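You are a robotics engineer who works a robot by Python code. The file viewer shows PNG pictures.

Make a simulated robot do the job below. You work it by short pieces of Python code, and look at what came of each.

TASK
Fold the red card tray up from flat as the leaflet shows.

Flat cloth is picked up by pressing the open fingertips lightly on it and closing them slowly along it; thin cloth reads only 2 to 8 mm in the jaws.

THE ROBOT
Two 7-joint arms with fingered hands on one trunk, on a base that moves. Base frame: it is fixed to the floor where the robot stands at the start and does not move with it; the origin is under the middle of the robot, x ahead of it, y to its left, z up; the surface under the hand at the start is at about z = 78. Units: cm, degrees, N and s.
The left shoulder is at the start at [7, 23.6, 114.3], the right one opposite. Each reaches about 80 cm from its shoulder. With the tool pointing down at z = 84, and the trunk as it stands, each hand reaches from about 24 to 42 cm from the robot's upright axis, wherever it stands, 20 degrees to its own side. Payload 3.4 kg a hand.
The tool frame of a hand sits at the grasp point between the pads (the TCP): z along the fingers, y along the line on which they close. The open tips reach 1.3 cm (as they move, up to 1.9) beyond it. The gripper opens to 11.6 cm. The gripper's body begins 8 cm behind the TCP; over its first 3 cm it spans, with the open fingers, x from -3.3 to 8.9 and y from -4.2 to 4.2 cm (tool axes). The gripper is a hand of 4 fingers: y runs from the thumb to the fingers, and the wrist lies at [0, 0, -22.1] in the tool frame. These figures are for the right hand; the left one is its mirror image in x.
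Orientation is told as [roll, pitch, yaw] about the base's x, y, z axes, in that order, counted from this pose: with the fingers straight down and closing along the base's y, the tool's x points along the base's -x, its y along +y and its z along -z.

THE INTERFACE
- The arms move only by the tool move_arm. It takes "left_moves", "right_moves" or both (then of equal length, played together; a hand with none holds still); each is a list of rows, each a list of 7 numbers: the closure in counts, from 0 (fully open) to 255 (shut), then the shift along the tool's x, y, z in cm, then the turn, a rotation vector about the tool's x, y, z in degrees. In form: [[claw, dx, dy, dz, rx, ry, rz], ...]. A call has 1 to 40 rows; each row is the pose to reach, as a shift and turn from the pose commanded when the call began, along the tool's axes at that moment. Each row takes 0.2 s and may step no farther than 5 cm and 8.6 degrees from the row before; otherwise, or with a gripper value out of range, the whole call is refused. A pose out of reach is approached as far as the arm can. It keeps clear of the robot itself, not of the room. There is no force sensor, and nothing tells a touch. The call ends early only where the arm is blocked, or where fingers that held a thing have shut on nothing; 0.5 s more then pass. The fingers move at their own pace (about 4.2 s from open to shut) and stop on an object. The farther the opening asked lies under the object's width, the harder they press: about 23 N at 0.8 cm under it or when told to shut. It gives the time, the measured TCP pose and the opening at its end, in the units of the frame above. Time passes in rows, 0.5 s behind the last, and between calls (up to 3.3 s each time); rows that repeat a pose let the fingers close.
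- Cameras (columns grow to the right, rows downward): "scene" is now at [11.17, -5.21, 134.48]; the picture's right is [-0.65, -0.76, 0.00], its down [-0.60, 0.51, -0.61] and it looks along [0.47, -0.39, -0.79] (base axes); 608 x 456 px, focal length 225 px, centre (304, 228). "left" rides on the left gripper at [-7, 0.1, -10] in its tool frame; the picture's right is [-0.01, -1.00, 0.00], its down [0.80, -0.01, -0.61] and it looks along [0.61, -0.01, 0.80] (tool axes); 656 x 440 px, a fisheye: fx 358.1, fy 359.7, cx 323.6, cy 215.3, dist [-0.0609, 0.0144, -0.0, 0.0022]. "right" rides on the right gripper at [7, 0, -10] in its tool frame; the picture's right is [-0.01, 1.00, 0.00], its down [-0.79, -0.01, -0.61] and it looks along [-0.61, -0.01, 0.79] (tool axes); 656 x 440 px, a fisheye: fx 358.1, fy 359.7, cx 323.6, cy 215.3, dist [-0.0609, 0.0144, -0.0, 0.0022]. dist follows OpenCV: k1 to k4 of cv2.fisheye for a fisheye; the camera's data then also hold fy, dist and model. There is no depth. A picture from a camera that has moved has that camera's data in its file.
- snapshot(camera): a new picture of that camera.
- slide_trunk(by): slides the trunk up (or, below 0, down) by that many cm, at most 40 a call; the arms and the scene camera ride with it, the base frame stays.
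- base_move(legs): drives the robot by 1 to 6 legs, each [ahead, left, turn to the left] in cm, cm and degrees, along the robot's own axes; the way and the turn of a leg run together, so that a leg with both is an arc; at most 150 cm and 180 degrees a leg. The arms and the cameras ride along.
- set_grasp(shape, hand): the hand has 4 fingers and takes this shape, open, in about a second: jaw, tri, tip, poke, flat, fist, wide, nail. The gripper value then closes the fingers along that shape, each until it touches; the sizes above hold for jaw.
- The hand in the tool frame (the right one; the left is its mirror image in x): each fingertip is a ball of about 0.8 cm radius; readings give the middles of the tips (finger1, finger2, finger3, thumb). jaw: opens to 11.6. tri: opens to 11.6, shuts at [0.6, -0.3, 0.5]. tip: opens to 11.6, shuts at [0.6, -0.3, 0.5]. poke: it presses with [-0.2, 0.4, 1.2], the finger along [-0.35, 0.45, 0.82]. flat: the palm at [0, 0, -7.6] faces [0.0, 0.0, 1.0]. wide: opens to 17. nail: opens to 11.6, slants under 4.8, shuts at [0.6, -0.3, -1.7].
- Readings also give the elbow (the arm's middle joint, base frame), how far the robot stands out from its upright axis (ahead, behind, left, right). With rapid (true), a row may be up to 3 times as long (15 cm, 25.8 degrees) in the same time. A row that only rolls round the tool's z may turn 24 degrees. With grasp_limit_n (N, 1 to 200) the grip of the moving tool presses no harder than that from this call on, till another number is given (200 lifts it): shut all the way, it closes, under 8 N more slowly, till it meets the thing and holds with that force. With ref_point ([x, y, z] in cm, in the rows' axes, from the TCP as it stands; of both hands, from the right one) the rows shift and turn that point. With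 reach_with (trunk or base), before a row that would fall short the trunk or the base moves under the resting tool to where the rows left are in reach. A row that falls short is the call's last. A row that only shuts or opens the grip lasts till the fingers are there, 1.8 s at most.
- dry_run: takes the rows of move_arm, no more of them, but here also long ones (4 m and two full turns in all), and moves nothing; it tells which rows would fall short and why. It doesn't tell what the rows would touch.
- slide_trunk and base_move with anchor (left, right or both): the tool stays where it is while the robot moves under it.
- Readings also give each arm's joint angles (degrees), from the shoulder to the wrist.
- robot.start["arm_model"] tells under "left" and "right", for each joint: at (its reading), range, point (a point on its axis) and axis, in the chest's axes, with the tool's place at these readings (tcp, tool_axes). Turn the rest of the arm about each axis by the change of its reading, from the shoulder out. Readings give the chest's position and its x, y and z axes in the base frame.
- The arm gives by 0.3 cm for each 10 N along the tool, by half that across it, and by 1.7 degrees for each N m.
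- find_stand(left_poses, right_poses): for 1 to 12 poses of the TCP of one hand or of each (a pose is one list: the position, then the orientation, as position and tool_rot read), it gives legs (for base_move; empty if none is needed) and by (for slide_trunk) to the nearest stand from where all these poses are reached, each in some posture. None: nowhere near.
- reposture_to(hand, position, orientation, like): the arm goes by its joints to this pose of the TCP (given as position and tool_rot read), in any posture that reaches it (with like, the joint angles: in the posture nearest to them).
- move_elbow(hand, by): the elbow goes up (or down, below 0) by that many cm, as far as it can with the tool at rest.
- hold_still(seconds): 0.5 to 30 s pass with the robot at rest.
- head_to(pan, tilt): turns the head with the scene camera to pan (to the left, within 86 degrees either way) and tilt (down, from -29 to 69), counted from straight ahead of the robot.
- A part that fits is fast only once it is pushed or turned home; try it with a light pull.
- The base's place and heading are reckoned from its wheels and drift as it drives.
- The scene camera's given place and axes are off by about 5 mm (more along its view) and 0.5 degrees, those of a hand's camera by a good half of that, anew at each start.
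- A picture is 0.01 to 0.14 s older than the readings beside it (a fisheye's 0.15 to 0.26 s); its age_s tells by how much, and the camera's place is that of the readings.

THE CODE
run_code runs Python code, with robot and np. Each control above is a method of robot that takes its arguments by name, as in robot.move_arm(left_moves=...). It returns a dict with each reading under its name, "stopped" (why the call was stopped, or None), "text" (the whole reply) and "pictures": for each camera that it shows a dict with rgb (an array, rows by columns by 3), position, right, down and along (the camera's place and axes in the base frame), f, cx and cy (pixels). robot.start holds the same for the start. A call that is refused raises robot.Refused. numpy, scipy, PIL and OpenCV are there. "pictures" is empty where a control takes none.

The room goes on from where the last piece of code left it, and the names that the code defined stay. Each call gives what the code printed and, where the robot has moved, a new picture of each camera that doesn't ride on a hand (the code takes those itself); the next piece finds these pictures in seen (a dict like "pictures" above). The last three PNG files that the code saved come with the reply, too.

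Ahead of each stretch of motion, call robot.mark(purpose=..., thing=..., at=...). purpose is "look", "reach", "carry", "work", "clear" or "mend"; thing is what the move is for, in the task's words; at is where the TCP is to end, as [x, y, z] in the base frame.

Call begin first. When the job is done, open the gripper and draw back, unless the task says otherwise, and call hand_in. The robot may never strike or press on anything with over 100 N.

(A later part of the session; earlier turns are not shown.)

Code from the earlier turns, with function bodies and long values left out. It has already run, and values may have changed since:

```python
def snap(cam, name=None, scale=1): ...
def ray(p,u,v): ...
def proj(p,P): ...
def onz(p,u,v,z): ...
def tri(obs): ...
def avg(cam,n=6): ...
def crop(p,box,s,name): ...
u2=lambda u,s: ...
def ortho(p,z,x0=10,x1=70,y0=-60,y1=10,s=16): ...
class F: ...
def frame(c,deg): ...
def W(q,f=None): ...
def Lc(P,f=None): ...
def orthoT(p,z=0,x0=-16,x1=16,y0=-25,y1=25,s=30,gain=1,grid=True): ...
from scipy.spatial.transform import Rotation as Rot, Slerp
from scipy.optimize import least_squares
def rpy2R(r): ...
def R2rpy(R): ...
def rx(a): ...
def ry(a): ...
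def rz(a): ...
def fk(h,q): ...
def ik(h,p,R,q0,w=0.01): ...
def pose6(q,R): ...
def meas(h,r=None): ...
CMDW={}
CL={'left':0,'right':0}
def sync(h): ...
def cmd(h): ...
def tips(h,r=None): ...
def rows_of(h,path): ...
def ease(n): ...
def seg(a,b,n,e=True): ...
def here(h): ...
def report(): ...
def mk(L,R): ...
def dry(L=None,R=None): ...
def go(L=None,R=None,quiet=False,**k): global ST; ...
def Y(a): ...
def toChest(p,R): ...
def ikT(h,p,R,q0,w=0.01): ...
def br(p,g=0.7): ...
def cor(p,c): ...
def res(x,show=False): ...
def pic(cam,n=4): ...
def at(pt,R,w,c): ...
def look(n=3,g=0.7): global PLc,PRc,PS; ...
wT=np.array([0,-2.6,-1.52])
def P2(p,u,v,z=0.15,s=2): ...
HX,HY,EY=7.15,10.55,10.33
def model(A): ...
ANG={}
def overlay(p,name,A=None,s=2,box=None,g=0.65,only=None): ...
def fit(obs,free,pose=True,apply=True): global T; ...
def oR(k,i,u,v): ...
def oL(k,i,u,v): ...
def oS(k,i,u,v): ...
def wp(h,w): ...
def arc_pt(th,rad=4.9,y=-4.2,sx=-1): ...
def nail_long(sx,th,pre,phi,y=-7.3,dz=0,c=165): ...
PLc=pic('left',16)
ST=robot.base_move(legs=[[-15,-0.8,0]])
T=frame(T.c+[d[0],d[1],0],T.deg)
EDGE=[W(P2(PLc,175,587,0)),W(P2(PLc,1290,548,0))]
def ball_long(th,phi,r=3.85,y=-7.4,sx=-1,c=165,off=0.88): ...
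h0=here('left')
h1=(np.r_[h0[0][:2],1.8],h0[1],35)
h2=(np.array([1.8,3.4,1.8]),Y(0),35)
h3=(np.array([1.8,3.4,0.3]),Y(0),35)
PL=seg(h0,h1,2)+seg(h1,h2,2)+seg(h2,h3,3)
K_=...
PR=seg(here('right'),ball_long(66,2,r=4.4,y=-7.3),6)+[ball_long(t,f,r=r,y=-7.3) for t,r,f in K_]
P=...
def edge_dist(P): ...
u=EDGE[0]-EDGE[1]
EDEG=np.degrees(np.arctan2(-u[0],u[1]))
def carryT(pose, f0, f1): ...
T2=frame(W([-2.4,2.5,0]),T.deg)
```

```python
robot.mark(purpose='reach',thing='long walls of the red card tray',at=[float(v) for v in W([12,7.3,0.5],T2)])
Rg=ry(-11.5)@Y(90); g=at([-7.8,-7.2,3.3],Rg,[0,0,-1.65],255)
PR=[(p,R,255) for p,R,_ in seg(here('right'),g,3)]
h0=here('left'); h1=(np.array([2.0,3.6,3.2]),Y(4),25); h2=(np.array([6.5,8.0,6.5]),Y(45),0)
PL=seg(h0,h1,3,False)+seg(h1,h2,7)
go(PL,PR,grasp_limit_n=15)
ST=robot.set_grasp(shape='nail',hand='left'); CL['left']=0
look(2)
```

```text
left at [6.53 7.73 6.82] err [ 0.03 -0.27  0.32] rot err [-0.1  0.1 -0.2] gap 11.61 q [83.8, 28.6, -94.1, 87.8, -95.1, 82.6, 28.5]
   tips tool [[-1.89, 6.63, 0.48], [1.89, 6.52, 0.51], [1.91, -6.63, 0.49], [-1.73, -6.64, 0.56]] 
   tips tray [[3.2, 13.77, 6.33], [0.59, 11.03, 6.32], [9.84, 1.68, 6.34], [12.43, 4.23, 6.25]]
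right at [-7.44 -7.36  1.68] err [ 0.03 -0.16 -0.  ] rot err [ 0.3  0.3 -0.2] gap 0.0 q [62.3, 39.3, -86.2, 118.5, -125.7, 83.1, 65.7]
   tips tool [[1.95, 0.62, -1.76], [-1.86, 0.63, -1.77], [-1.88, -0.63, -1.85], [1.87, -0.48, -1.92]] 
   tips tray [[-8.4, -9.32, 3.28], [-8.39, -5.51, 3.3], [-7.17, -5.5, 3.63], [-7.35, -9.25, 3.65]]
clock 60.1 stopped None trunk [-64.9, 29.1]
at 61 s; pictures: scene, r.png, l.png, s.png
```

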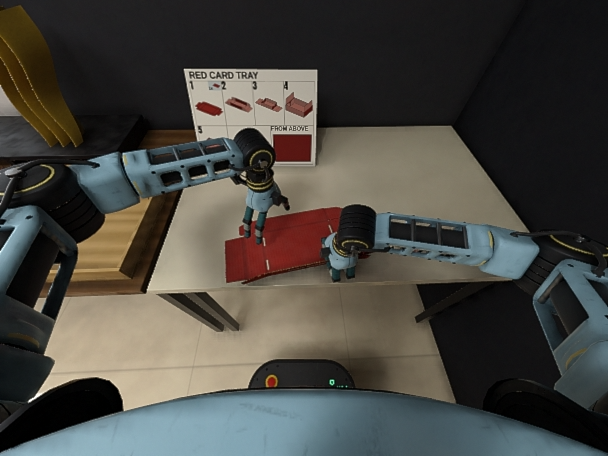

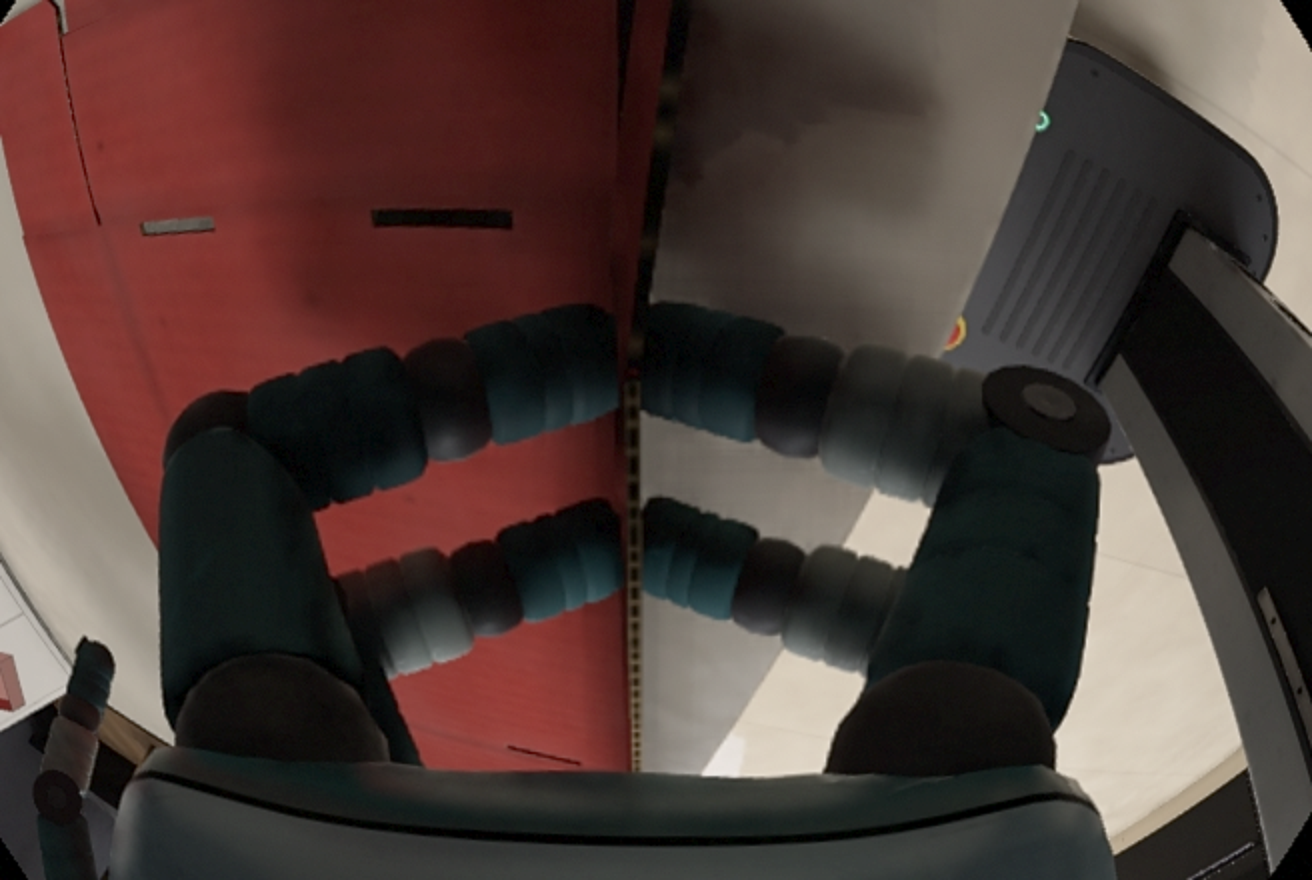

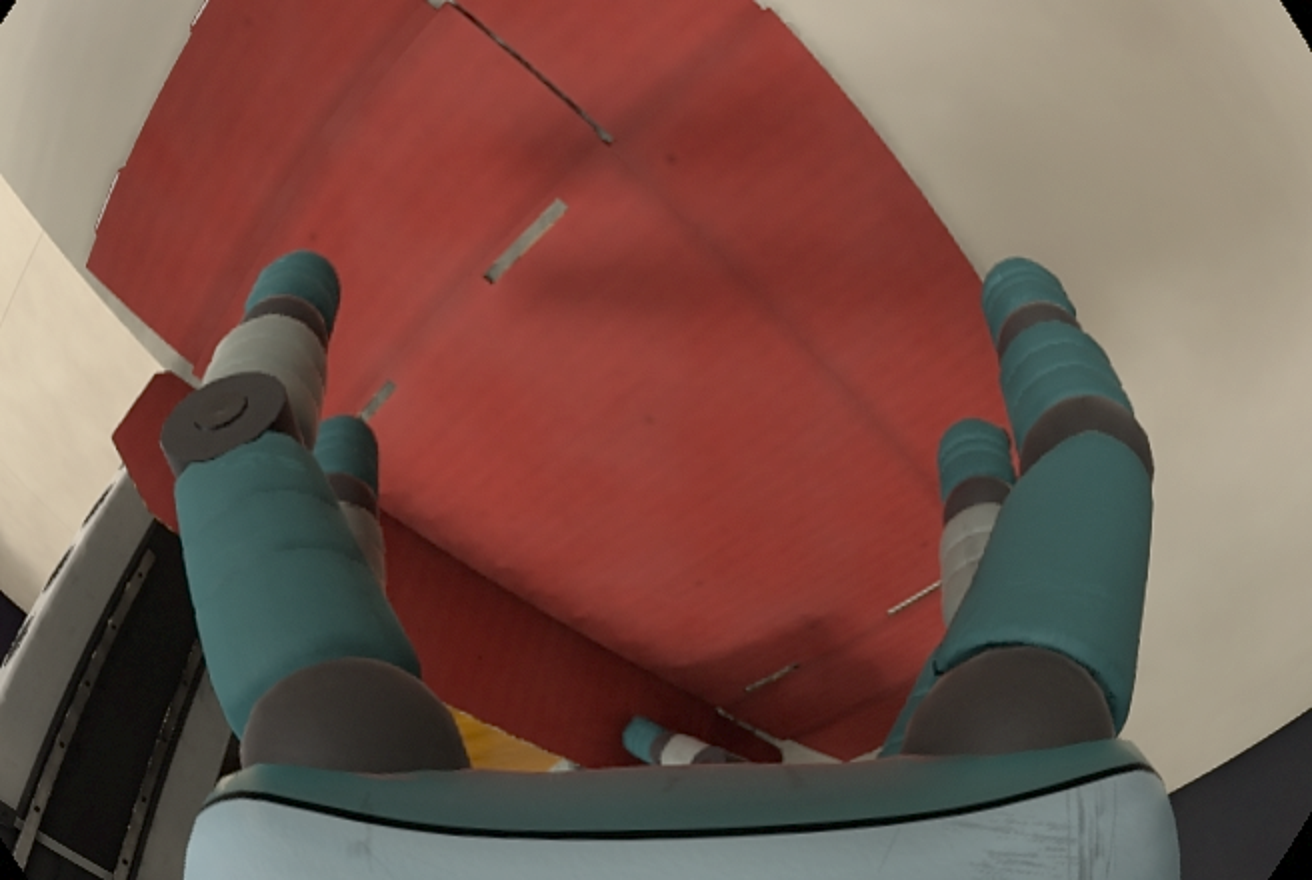

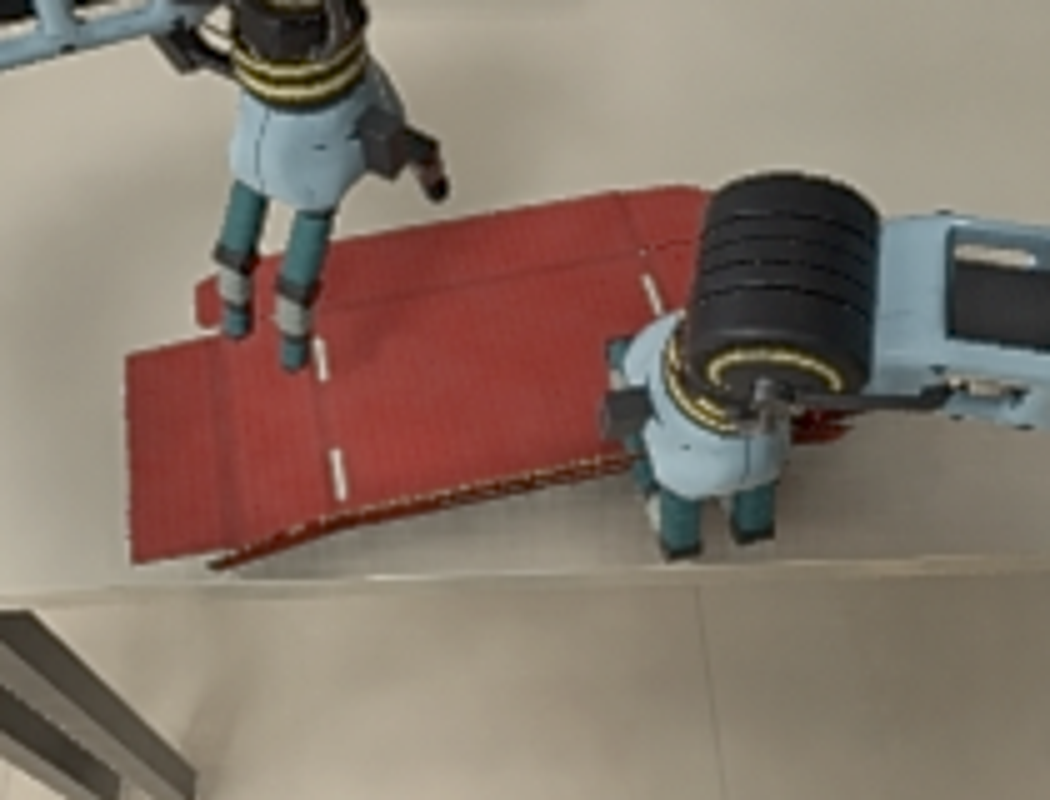

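```python
fit([oR('snR','c',442,218),oR('sfR','c',178,227),oL('sfL','c',525,241),oL('wf',1,774,8),oL('snR','c',772,678)],[])
T2=frame(W([-2.4,2.5,0]),T.deg)
def rigid(pose,R,piv,d=(0,0,0)):
    piv=np.asarray(piv,float); return (piv+R@(pose[0]-piv)+d,R@pose[1],pose[2])
G0=here('right')
g1=rigid(G0,ry(-10),[-HX,0,0],[-2.4,2.5,0.3])
T_old=T
lo=carryT(at([14.2,7.3,4.0],ry(25)@Y(90),wT,165),T,T2)
robot.mark(purpose='carry',thing='red card tray, far long wall off the table',at=[float(v) for v in W(g1[0])])
PL=[(p,R,165) for p,R,_ in seg(here('left'),lo,13)]
gm=rigid(G0,ry(-3),[-HX,0,0],[-0.2,0.2,0.4])
go(PL,seg(G0,gm,3)+seg(gm,g1,8)); T=T2; look(2)
overlay(PLc,'l.png',only='ws')
```

```text
pose [ 0.13 -0.22 -1.49] {} res [-0.   0.7 -2.4 -0.3  1.2  0.2 -0.7  0.6 -1.1 -1.3]
left at [8.83 9.56 4.04] err [ 0.03 -0.24  0.32] rot err [-0.1  0.  -0.3] gap 4.1 q [77.9, 9.6, -90.9, 37.6, -78.8, 97.7, 40.3]
   tips tool [[-1.86, 2.81, -1.48], [1.87, 2.53, -1.5], [1.88, -2.54, -1.48], [-1.88, -2.77, -1.62]] 
   tips tray [[6.92, 11.43, 6.57], [7.16, 7.7, 6.47], [11.74, 7.66, 4.31], [12.03, 11.42, 4.33]]
right at [-10.    -4.88   2.  ] err [ 0.11 -0.2   0.09] rot err [ 0.5  0.3 -0.3] gap 0.0 q [58.9, 39.6, -90.5, 129.3, -142.2, 84.4, 77.2]
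   tips tool [[1.95, 0.62, -1.76], [-1.86, 0.63, -1.77], [-1.88, -0.63, -1.85], [1.87, -0.48, -1.92]] 
   tips tray [[-11.17, -6.85, 3.41], [-11.26, -3.05, 3.43], [-10.12, -3.0, 3.96], [-10.21, -6.76, 3.96]]
clock 64.1 stopped None trunk [-64.9, 29.1]
at 64 s; pictures: scene, r.png, s.png, l.png
```

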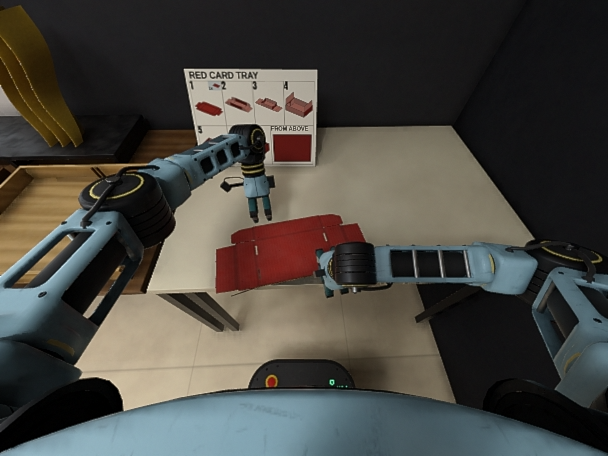

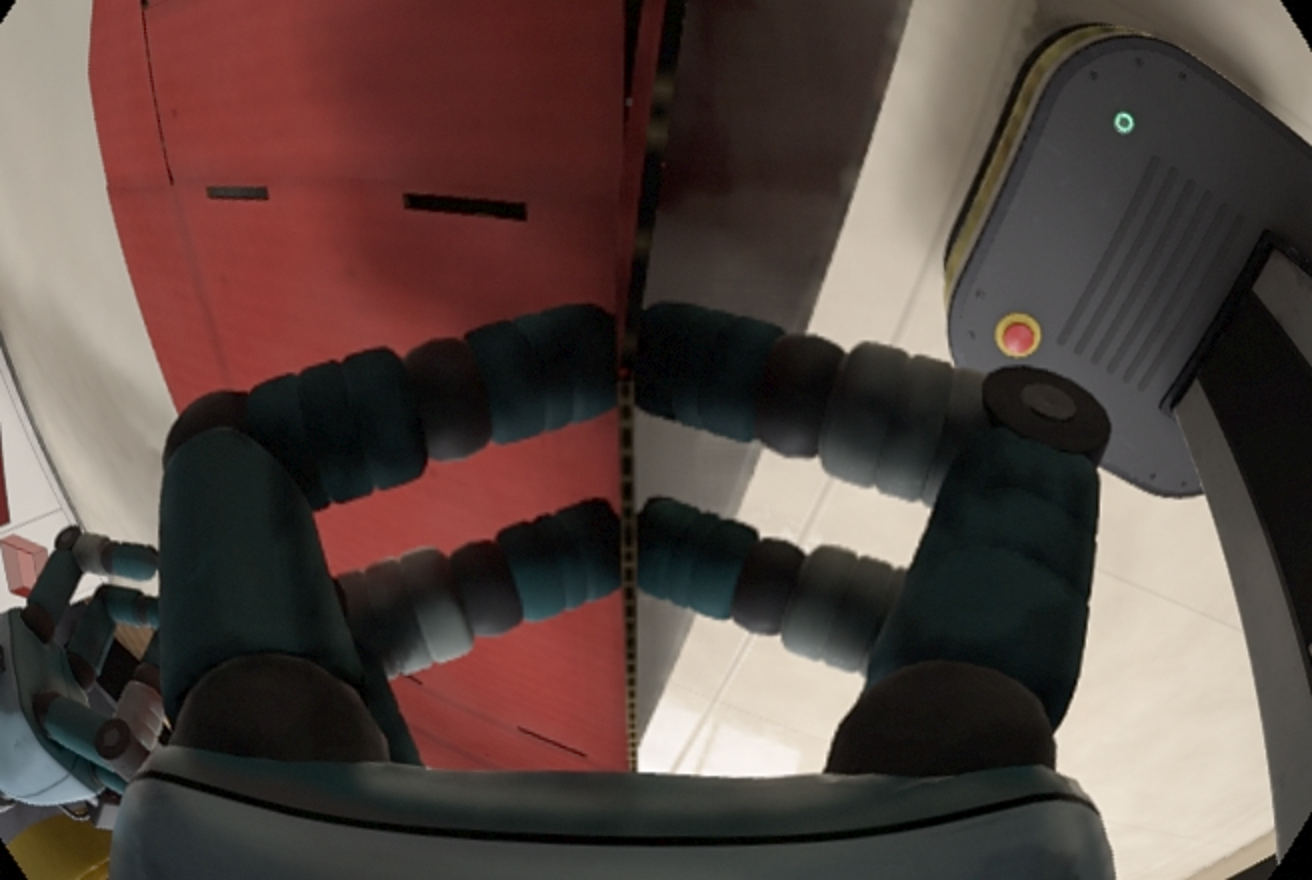

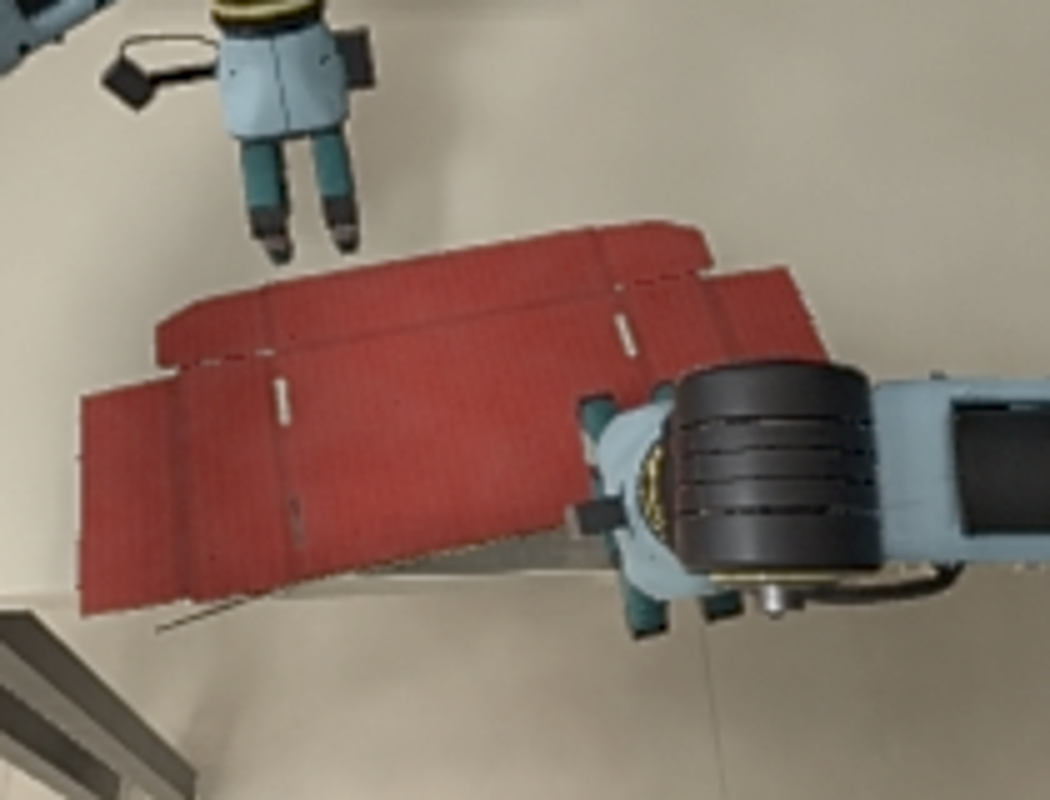

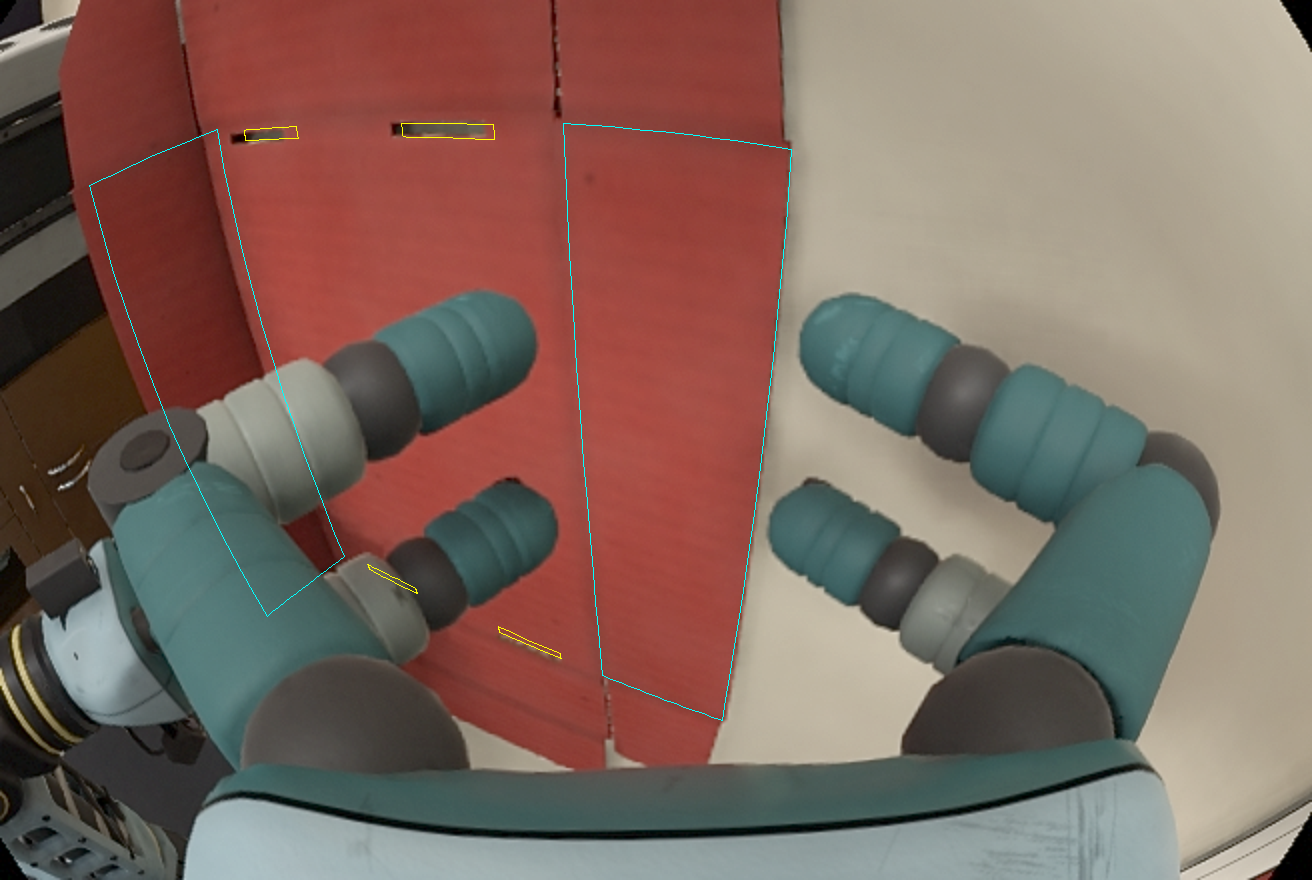

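```python
def fit6(obs,free):
    def r(x):
        A=dict(ANG); A.update(zip(free,x[6:])); M=model(A); o=[]; Rm=Rot.from_rotvec(x[3:6],degrees=True).as_matrix(); w=lambda q:W(Rm@q+x[:3])
        for p,k,i,u,v in obs:
            if isinstance(i,tuple):
                a,b=w(M[k][i[0]])-p['position'],w(M[k][i[1]])-p['position']; n=np.cross(a,b); o.append(ray(p,u,v)@n/np.linalg.norm(n)*p['f'])
            else: o+=list(proj(p,w(M[k].mean(0) if i=='c' else M[k][i]))-[u,v])
        return np.array(o)
    s=least_squares(r,np.r_[np.zeros(6),[ANG.get(k,0) for k in free]],loss='soft_l1'); x=s.x
    print('t',x[:3].round(2),'rot',x[3:6].round(1),dict(zip(free,x[6:].round(1).tolist())),s.fun.round(1))
    A=dict(ANG); A.update(zip(free,x[6:])); Rm=Rot.from_rotvec(x[3:6],degrees=True).as_matrix()
    return {k:(v@Rm.T+x[:3]).round(2) for k,v in model(A).items()}
M=fit6([oR('snR','c',465,207),oR('sfR','c',237,193),oR('wf',2,105,188),oR('wn',2,625,375),oL('sfL','c',438,130),oL('snL','c',257,136),oL('wf',1,791,142),oL('wf',2,727,722),oL('wn',1,73,192),oS('sfL','c',282,401),oS('sfR','c',626,335),oS('wf',1,262,286)],['wn']); print(M['wf'],M['wn'])
```

```text
t [0.03 0.15 0.35] rot [0.5 1.2 0.1] {'wn': 66.9} [-0.7 -0.4 -1.  -0.1  0.3 -1.6 -0.  -0.2 -0.9 -0.9 -0.  -0.6 -0.2  0.4
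 -1.6 -1.6  0.  -2.3 -0.3 -0.6 -0.5 -0.2  0.  -0.7]
[[  7.16  10.57   0.38]
 [ 12.26  10.58   0.28]
 [ 12.3  -10.22   0.11]
 [  7.2  -10.23   0.21]] [[ -7.14  10.54   0.69]
 [ -9.04  10.49   5.42]
 [ -9.   -10.31   5.25]
 [ -7.09 -10.26   0.52]]
at 64 s; pictures: none, as the robot has not moved
```

```python
def shiftcmd(h,d,rv):
    p,R=cmd(h); CMDW[h]=(W(p+d),T.R@Rot.from_rotvec(rv,degrees=True).as_matrix()@R)
shiftcmd('left',[0,-0.23,0.32],[-0.1,0,-0.25]); shiftcmd('right',[0.03,-0.18,0.03],[0.3,0.2,-0.2])
wT=np.array([0,-2.63,-1.53])
G1=here('right'); g2=rigid(G1,ry(-12),[-HX,0,0.5],[0,0,0.3])
lo=at([14.0,7.3,2.0],ry(26)@Y(90),wT,165)
dry(seg(here('left'),lo,6),seg(G1,g2,6))
go(seg(here('left'),lo,6),seg(G1,g2,6)); look(2)
```

```text
every row is in reach
left fingertips at the last pose, as now bent (base frame): [[48.0, -16.3, 82.3], [47.5, -20.1, 82.3], [52.1, -20.8, 80.0], [52.9, -17.1, 80.0]]
right fingertips at the last pose, as now bent (base frame): [[26.8, -31.7, 81.2], [27.2, -27.9, 81.2], [28.3, -28.0, 82.0], [27.7, -31.8, 81.9]]
left at [11.04  7.25  1.83] err [ 0.07 -0.05  0.05] rot err [0.3 0.1 0.2] gap 4.1 q [75.6, 7.4, -91.4, 32.7, -79.1, 96.8, 38.0]
   tips tool [[-1.86, 2.81, -1.48], [1.87, 2.53, -1.5], [1.88, -2.54, -1.48], [-1.88, -2.77, -1.62]] 
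   tips tray [[9.16, 9.09, 4.41], [9.43, 5.36, 4.28], [13.97, 5.38, 2.03], [14.23, 9.14, 2.08]]
right at [-8.01 -7.23  2.02] err [-0.05  0.13 -0.08] rot err [-0.4 -0.  -0.1] gap 0.0 q [56.9, 41.6, -97.3, 134.9, -161.6, 84.0, 84.3]
   tips tool [[1.95, 0.62, -1.76], [-1.86, 0.63, -1.77], [-1.88, -0.63, -1.85], [2.0, -0.48, -1.84]] 
   tips tray [[-9.46, -9.19, 3.17], [-9.55, -5.39, 3.13], [-8.54, -5.34, 3.89], [-8.58, -9.22, 3.84]]
clock 66.4 stopped None trunk [-64.9, 29.1]
at 66 s; pictures: scene, r.png, l.png, s.png
```

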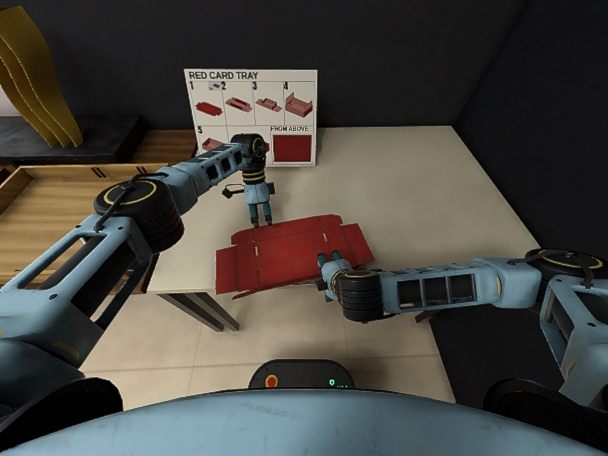

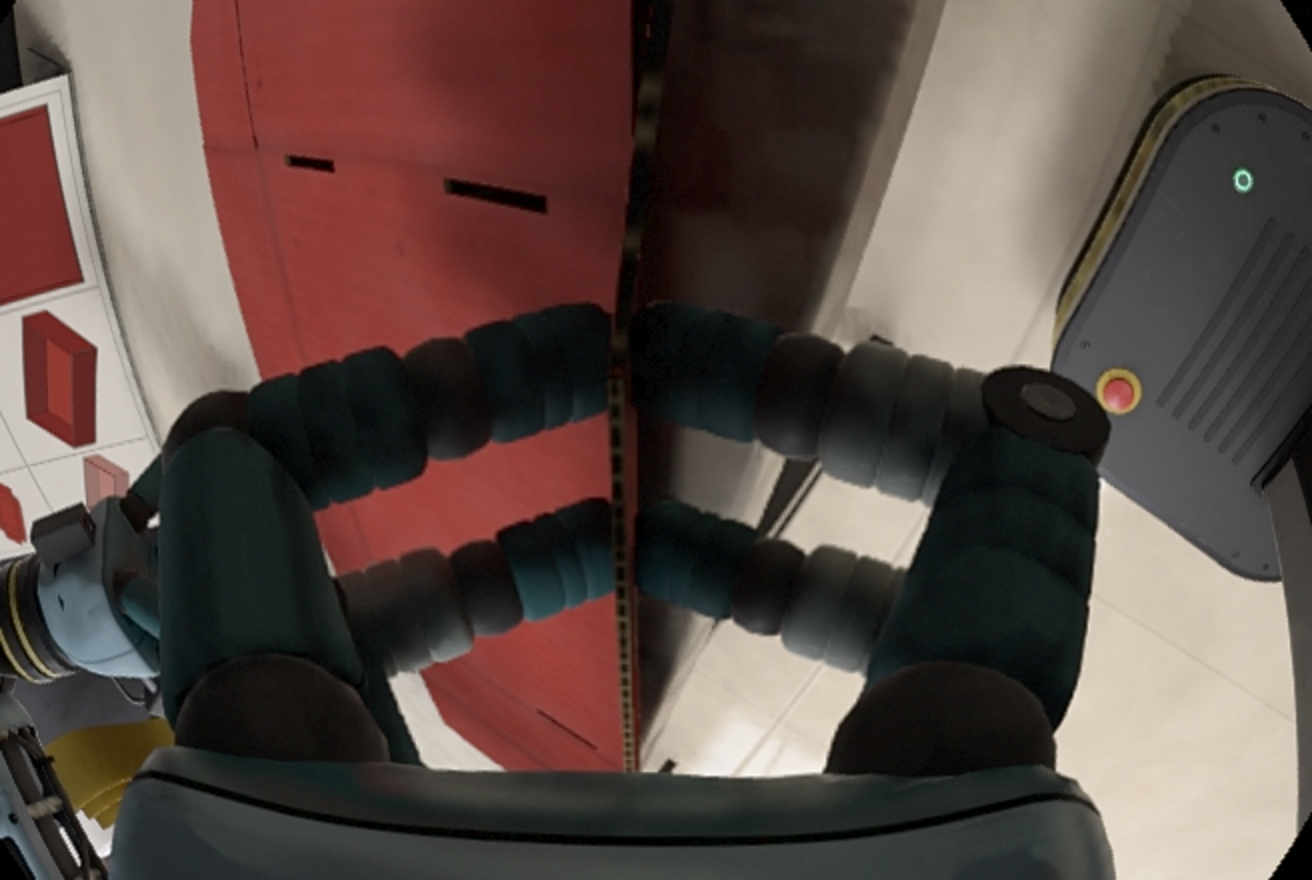

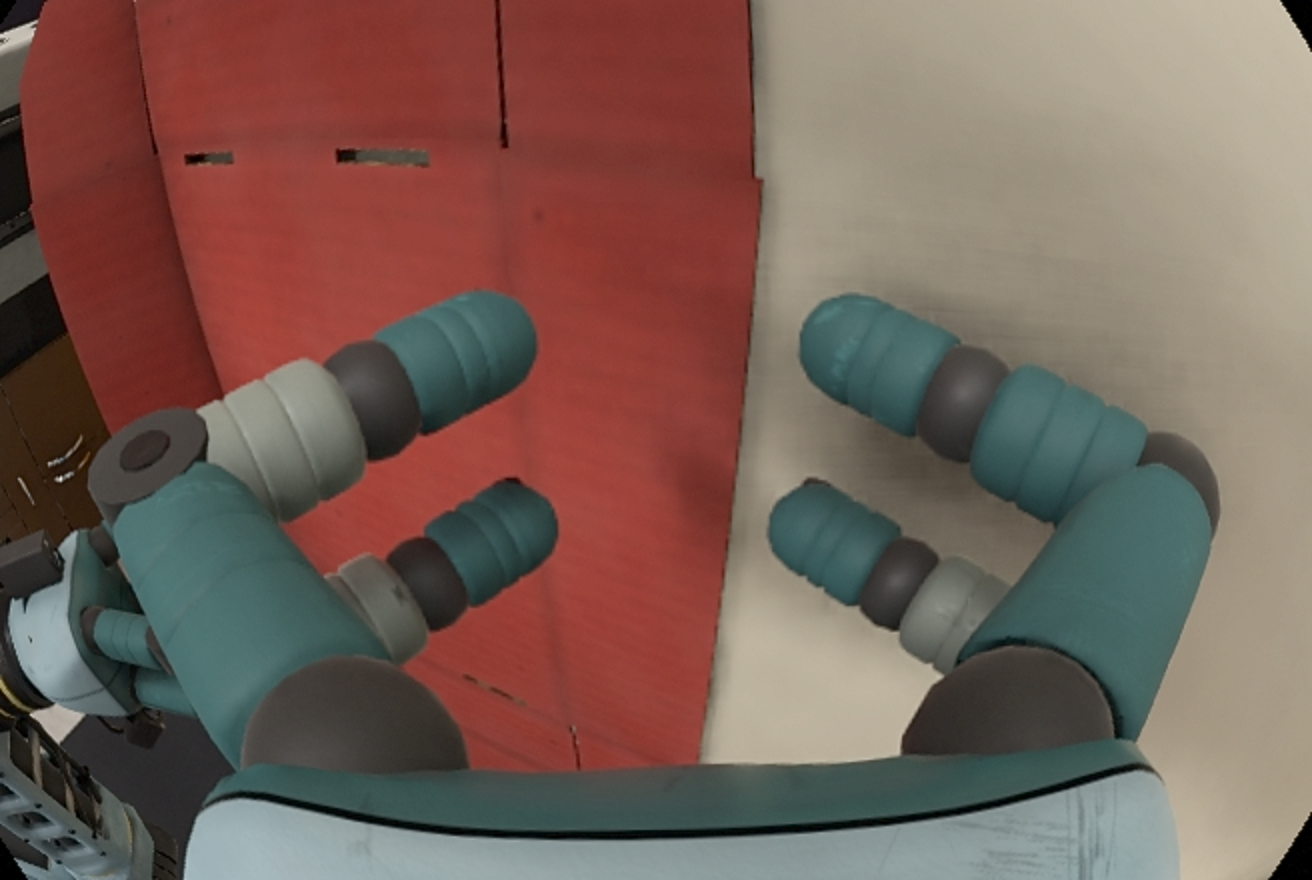

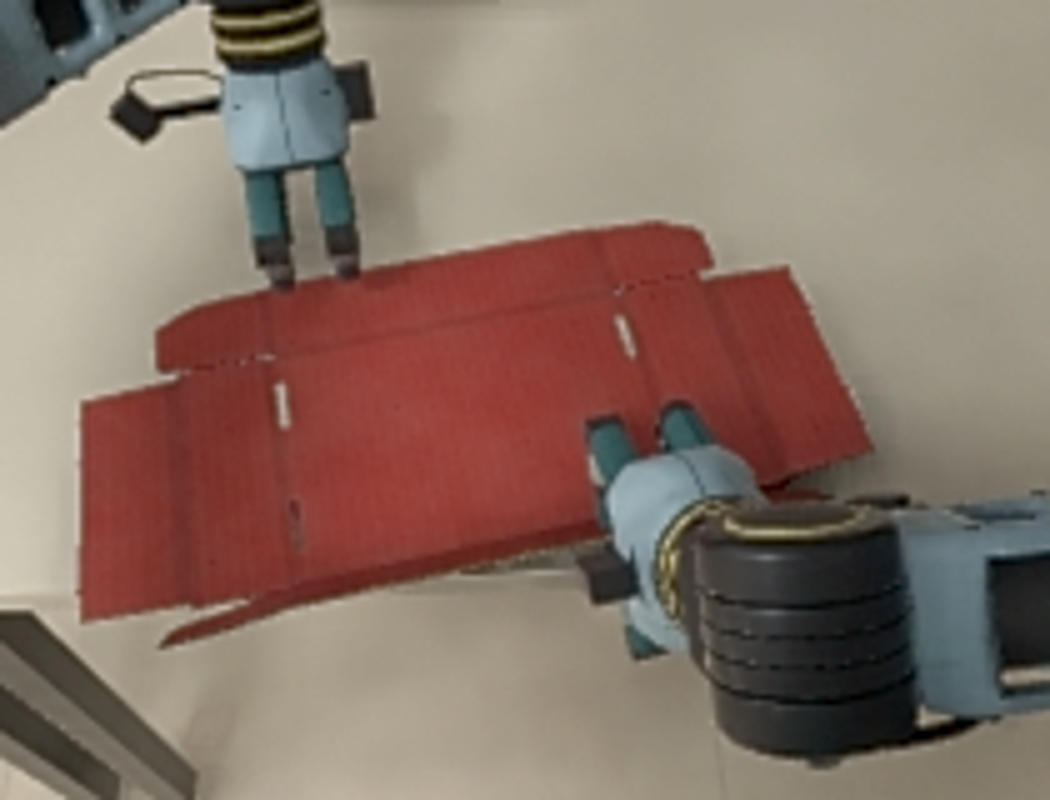

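```python
ANG['wn']=56
M=fit6([oR('snR','c',495,196),oR('sfR','c',310,163),oR('wf',2,203,147),oR('wn',2,616,378),oL('sfL','c',382,157),oL('snL','c',209,158),oL('wf',1,763,179),oL('wf',(1,2),701,750),oL('wn',1,31,208),oS('sfL','c',282,406),oS('sfR','c',626,336),oS('wf',2,599,229)],['wn','wf']); print(M['wf'],M['wn'])
```

```text
t [-0.19  0.15  0.37] rot [-0.5  2.2  0.5] {'wn': 56.0, 'wf': 1.7} [-0.6  0.9  0.5  1.3  0.8 -0.4 -0.1 -0.3  0.3  0.2  0.1  0.8 -0.5  0.4
 -0.3  0.2 -0.9 -0.1 -0.3 -0.5 -0.1 -1.7 -0.4]
[[  6.86  10.61   0.11]
 [ 11.96  10.66   0.07]
 [ 12.15 -10.14   0.23]
 [  7.05 -10.19   0.28]] [[ -7.42  10.49   0.65]
 [-10.12  10.5    4.99]
 [ -9.93 -10.3    5.15]
 [ -7.24 -10.31   0.82]]
at 66 s; pictures: none, as the robot has not moved
```

```python
robot.mark(purpose='mend',thing='near long wall of the red card tray',at=[float(v) for v in W([-7.6,-7.3,1.7])])
g3=at([-7.8,-7.3,3.3],ry(-11.5)@Y(90),[0,0,-1.65],255)
PR=seg(here('right'),g3,6)+[(g3[0]+[-0.05*i,0,0],g3[1],160) for i in range(7)]
l1=(np.array([7,20,9.]),ry(3)@Y(85),165)
go(seg(here('left'),l1,13),PR); look(2)
ANG['wn']=72; overlay(PRc,'r.png',only='ws'); overlay(PLc,'l.png',only='ws')
```

```text
left at [ 6.87 20.1   9.08] err [-0.13  0.1   0.08] rot err [-0.   0.1 -0.2] gap 4.1 q [84.8, 56.3, -92.6, 105.6, -92.1, 85.4, 56.9]
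   tips tool [[-1.86, 2.81, -1.48], [1.87, 2.53, -1.5], [1.88, -2.54, -1.48], [-1.88, -2.77, -1.62]] 
   tips tray [[4.33, 22.2, 10.7], [4.27, 18.46, 10.72], [9.31, 18.0, 10.43], [9.88, 21.72, 10.54]]
right at [-7.78 -7.09  1.63] err [-0.01  0.21 -0.05] rot err [-0.1  0.1  0.3] gap 4.3 q [60.5, 36.3, -87.6, 122.6, -129.2, 86.6, 73.3]
   tips tool [[1.82, 2.68, -1.53], [-1.89, 2.66, -1.52], [-1.92, -2.66, -1.54], [1.85, -2.74, -1.44]] 
   tips tray [[-10.7, -8.92, 2.6], [-10.7, -5.21, 2.59], [-5.49, -5.16, 3.66], [-5.37, -8.93, 3.59]]
clock 69.6 stopped None trunk [-64.9, 29.1]
at 70 s; pictures: scene, s.png, r.png, l.png
```

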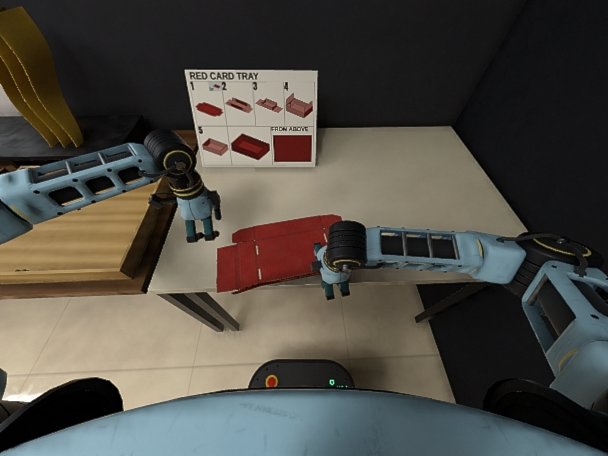

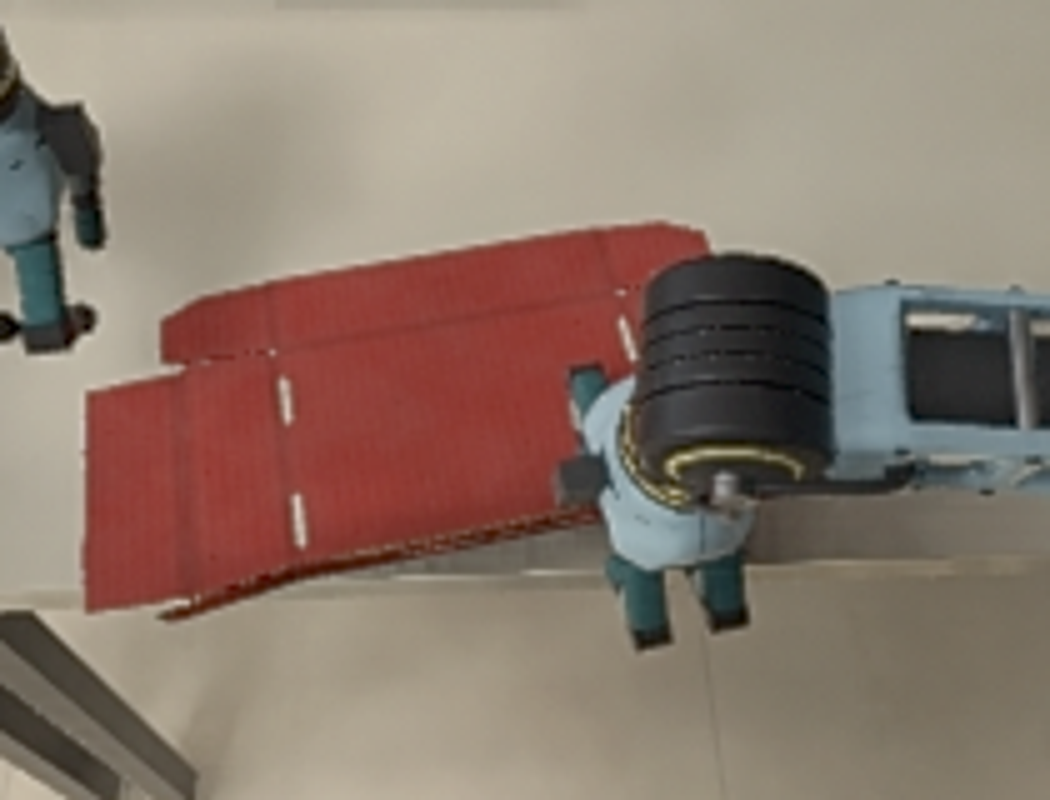

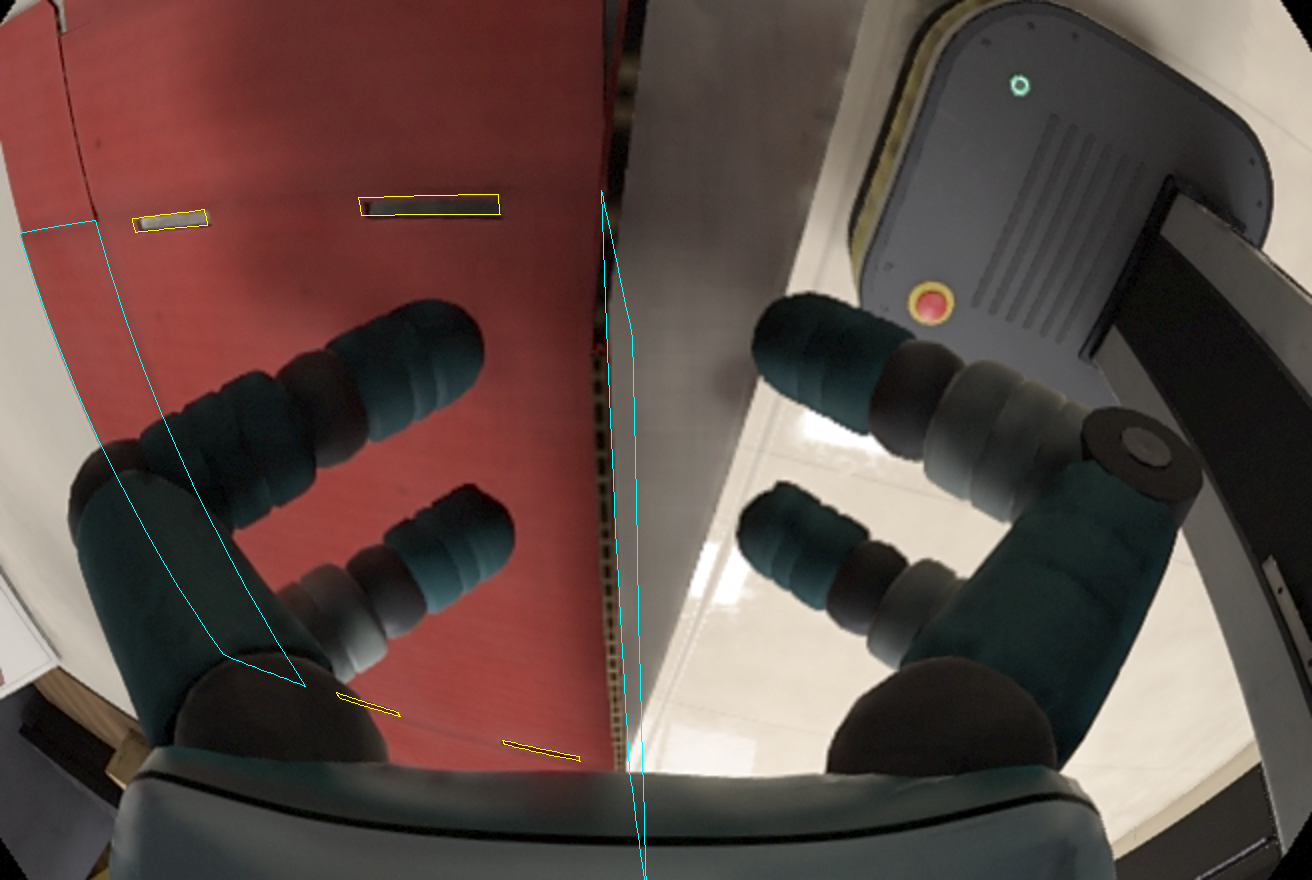

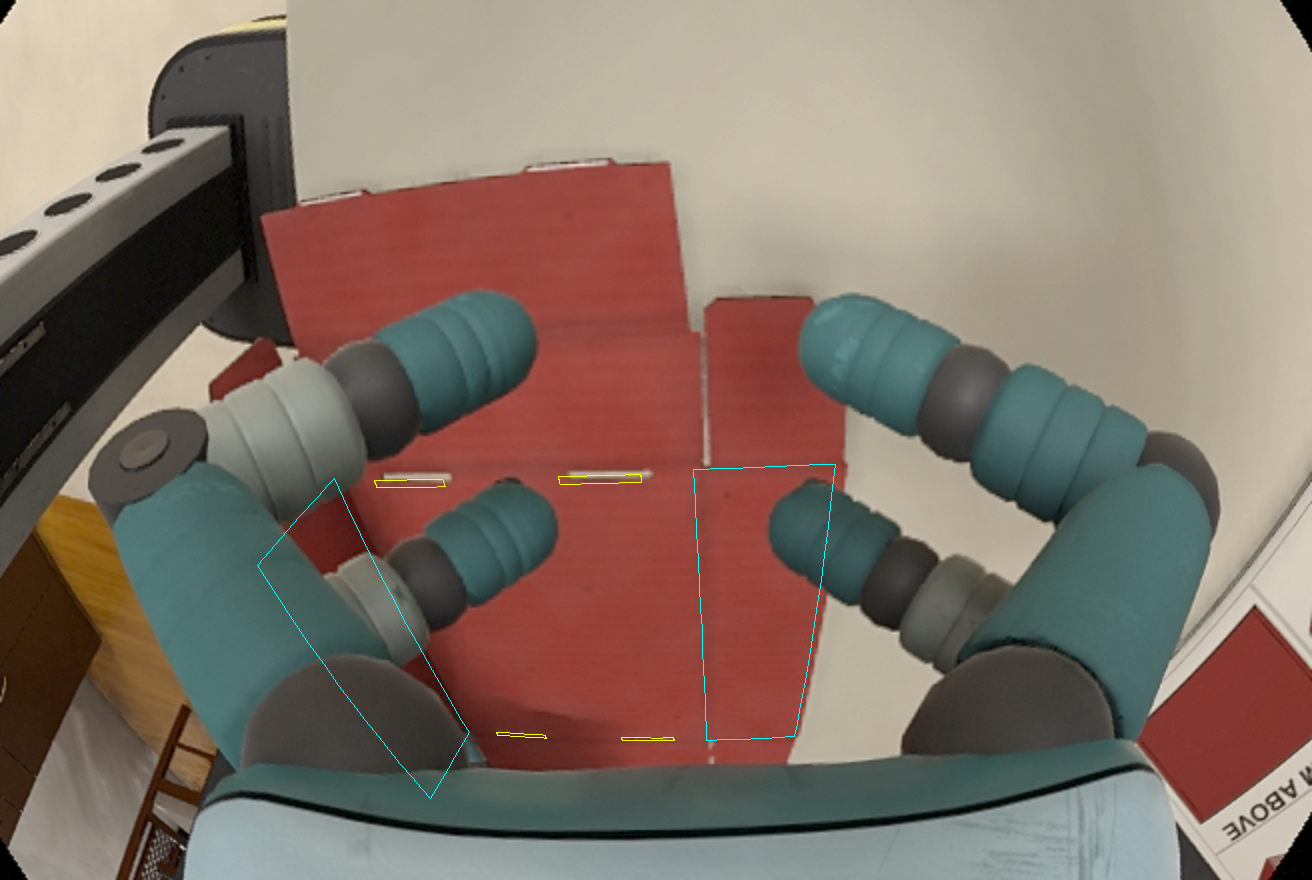

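```python
ANG['wn']=78
fit([oR('snR','c',433,208),oR('sfR','c',173,222),oR('wn',2,599,350),oR('wn',(1,2),617,740),oL('sfL','c',610,474),oL('snL','c',418,477),oL('wf',1,849,464),oL('iL',1,669,162),oL('iL',2,261,216)],['wn'])
def spline(keys,ns):
    # smooth path through key poses; ns rows between keys
    from scipy.interpolate import PchipInterpolator
    t=np.r_[0,np.cumsum(ns)]; tt=np.arange(1,t[-1]+1)
    def pc(v):
        v=np.array(v,float); return PchipInterpolator(np.r_[-1.5,t[0]-0.5,t[1:-1],t[-1]+0.0,t[-1]+1],np.concatenate([v[:1],v,v[-1:]]),axis=0)(tt)
    P=pc([k[0] for k in keys]); Rs=Rot.from_matrix([k[1] for k in keys])
    arc=np.r_[0,np.cumsum([(Rs[i+1]*Rs[i].inv()).magnitude()+1e-6 for i in range(len(keys)-1)])]
    Rr=Slerp(arc,Rs)(np.clip(pc(arc),0,arc[-1])).as_matrix()
    C=[keys[int(np.searchsorted(t,x))][2] for x in tt]
    return [(P[i],Rr[i],C[i]) for i in range(len(tt))]
def chk(P,h):
    Q=[here(h)]+P
    print(h,len(P),'max step',round(max(np.linalg.norm(np.subtract(a[0],b[0])) for a,b in zip(Q,Q[1:])),2),round(max(np.degrees(Rot.from_matrix(a[1]@b[1].T).magnitude()) for a,b in zip(Q,Q[1:])),1))
A3=lambda *a:np.array(a,float)
HP=(A3(-1.3,3.4,1.02),Y(0),35)
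PR1=spline([here('right'),(A3(-7.9,-6.2,5.6),ry(-9)@Y(80),160),(A3(-4.0,-1.0,7.3),ry(-3)@Y(38),35),(A3(-1.4,3.2,3.6),Y(3),35),HP],[3,6,5,4])
chk(PR1,'right')
ECEN=frame(ST['chest position'][:2]+[78.],EDEG); print('blank in edge frame',Lc(T.c,ECEN),'edge at',Lc(EDGE[0],ECEN))
EX=Lc(EDGE[0],ECEN)[0]
def turn_frames(f0,c1,deg1,n,bulge=0):
    c0=Lc(f0.c,ECEN); out=[]
    for s in ease(n):
        c=c0*(1-s)+np.asarray(c1)*s+[bulge*np.sin(np.pi*s),0,0]; out.append(frame(W(c,ECEN),f0.deg*(1-s)+deg1*s))
    return out
FS=turn_frames(T,[EX+8.3,-1.0,0],EDEG+180,26,3.3)
PR2=[carryT(HP,T,f) for f in FS]; chk(PR1+PR2,'right')
print(min(edge_dist(W([x,y,0],f)) for f in FS for x in(-3.2,.6) for y in(-2.4,9.2)))
dry(None,PR1[::2]+PR2)
```

```text
pose [ 0.17  0.07 -0.86] {'wn': 76.0} res [-3.6  1.7 -2.8  0.1  0.1  2.7  0.1 -0.7  2.6 -1.3  2.1 -2.5  1.  -0.2
  3.2  1.1  1.6]
right 18 max step 1.6 8.9
blank in edge frame [42.93449911  0.90490671  0.        ] edge at [33.97122841 17.39153361  0.        ]
right 44 max step 1.6 8.9
1.8482387293104188
every row is in reach
right fingertips at the last pose, as now bent (base frame): [[37.5, -32.3, 80.5], [33.9, -31.0, 80.5], [35.7, -25.9, 80.5], [39.3, -27.2, 80.5]]
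at 70 s; pictures: scene
```

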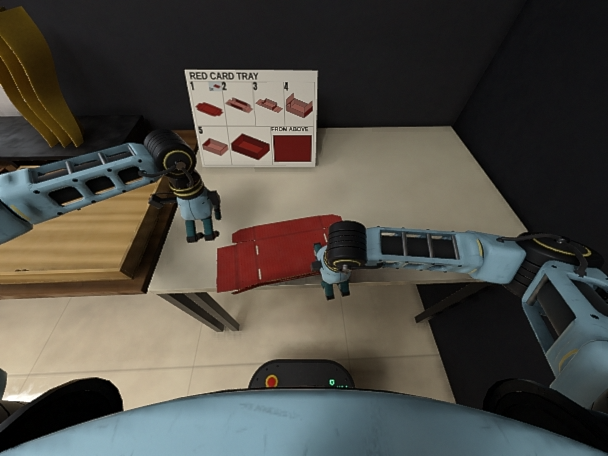

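```python
robot.mark(purpose='reach',thing='floor of the red card tray',at=[float(v) for v in W(HP[0])])
PR1=spline([here('right'),(A3(-7.9,-6.3,5.9),ry(-9)@Y(80),160),(A3(-4.0,-1.0,8.1),ry(-3)@Y(38),35),(A3(-1.4,3.2,3.6),Y(3),35),HP],[3,7,6,4]); chk(PR1,'right')
go(None,PR1)
FS=turn_frames(T,[EX+8.3,-1.0,0],EDEG+180,27,3.3); PR2=[carryT(HP,T,f) for f in FS]
TN=frame(FS[-1].c,EDEG)
wF=np.array([0,2.65,-1.5])
le=carryT(at([-14.3,7.3,2.6],ry(-29)@Y(90),wF,165),T,TN)
lm=carryT((A3(-7,16,8),ry(-14)@Y(92),165),T,TN)
PL=[here('left')]*9+spline([here('left'),lm,le],[9,9]); chk(PL,'left'); chk(PR2,'right')
robot.mark(purpose='carry',thing='red card tray, second long wall over the table edge',at=[float(v) for v in W(PR2[-1][0])])
go(PL,PR2,quiet=True); T=TN; ANG.clear(); ANG.update(wf=77,efL=-9,efR=-9,wn=0); report()
look(2); overlay(PRc,'r.png',only='ws'); overlay(PLc,'l.png',only='ws')
```

```text
right 20 max step 1.7 7.3
left at [ 6.29 20.04  9.01] err [-0.25  0.01  0.01] rot err [-0.2 -0.1 -0.1] gap 4.1 q [84.8, 56.2, -92.5, 105.6, -92.0, 85.5, 57.0]
   tips tool [[-1.86, 2.81, -1.48], [1.87, 2.53, -1.5], [1.88, -2.54, -1.48], [-1.88, -2.77, -1.62]] 
   tips tray [[3.7, 22.11, 10.61], [3.71, 18.37, 10.65], [8.75, 17.99, 10.38], [9.26, 21.72, 10.47]]
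right at [-1.34  3.54  1.35] err [-0.04  0.14  0.33] rot err [-0.1 -0.3  0.3] gap 10.0 q [58.4, 5.0, -77.8, 85.0, -122.6, 94.9, 152.9]
   tips tool [[1.9, 5.85, 0.4], [-1.87, 5.69, 0.48], [-1.93, -5.9, 0.47], [1.9, -5.93, 0.37]] 
   tips tray [[-3.27, 9.38, 0.93], [0.51, 9.24, 0.87], [0.63, -2.35, 0.9], [-3.2, -2.4, 0.98]]
clock 74.1 stopped None trunk [-64.9, 29.1]
left 27 max step 1.79 2.4
right 27 max step 0.6 7.9
left at [-11.26   7.34   2.59] err [-0.01  0.04  0.02] rot err [-0.1 -0.1  0.2] gap 4.1 q [70.3, 31.0, -111.2, 139.4, -151.1, 96.6, 115.6]
   tips tool [[-1.86, 2.81, -1.48], [1.87, 2.53, -1.5], [1.88, -2.54, -1.48], [-1.95, -2.68, -1.5]] 
   tips tray [[-14.44, 9.18, 2.51], [-14.19, 5.45, 2.67], [-9.75, 5.47, 5.12], [-9.66, 9.3, 5.2]]
right at [ 1.27 -3.26  1.3 ] err [-0.03  0.14  0.28] rot err [ 0.1 -0.2 -0.4] gap 10.06 q [73.4, 20.9, -92.8, 92.5, -106.3, 81.9, -18.4]
   tips tool [[1.97, 5.77, 0.48], [-2.0, 5.86, 0.37], [-1.93, -5.9, 0.47], [1.9, -5.82, 0.51]] 
   tips tray [[3.21, -9.04, 0.82], [-0.76, -9.1, 0.91], [-0.62, 2.66, 0.83], [3.21, 2.55, 0.81]]
clock 80.9 stopped None trunk [-64.9, 29.1]
at 81 s; pictures: scene, s.png, r.png, l.png
```

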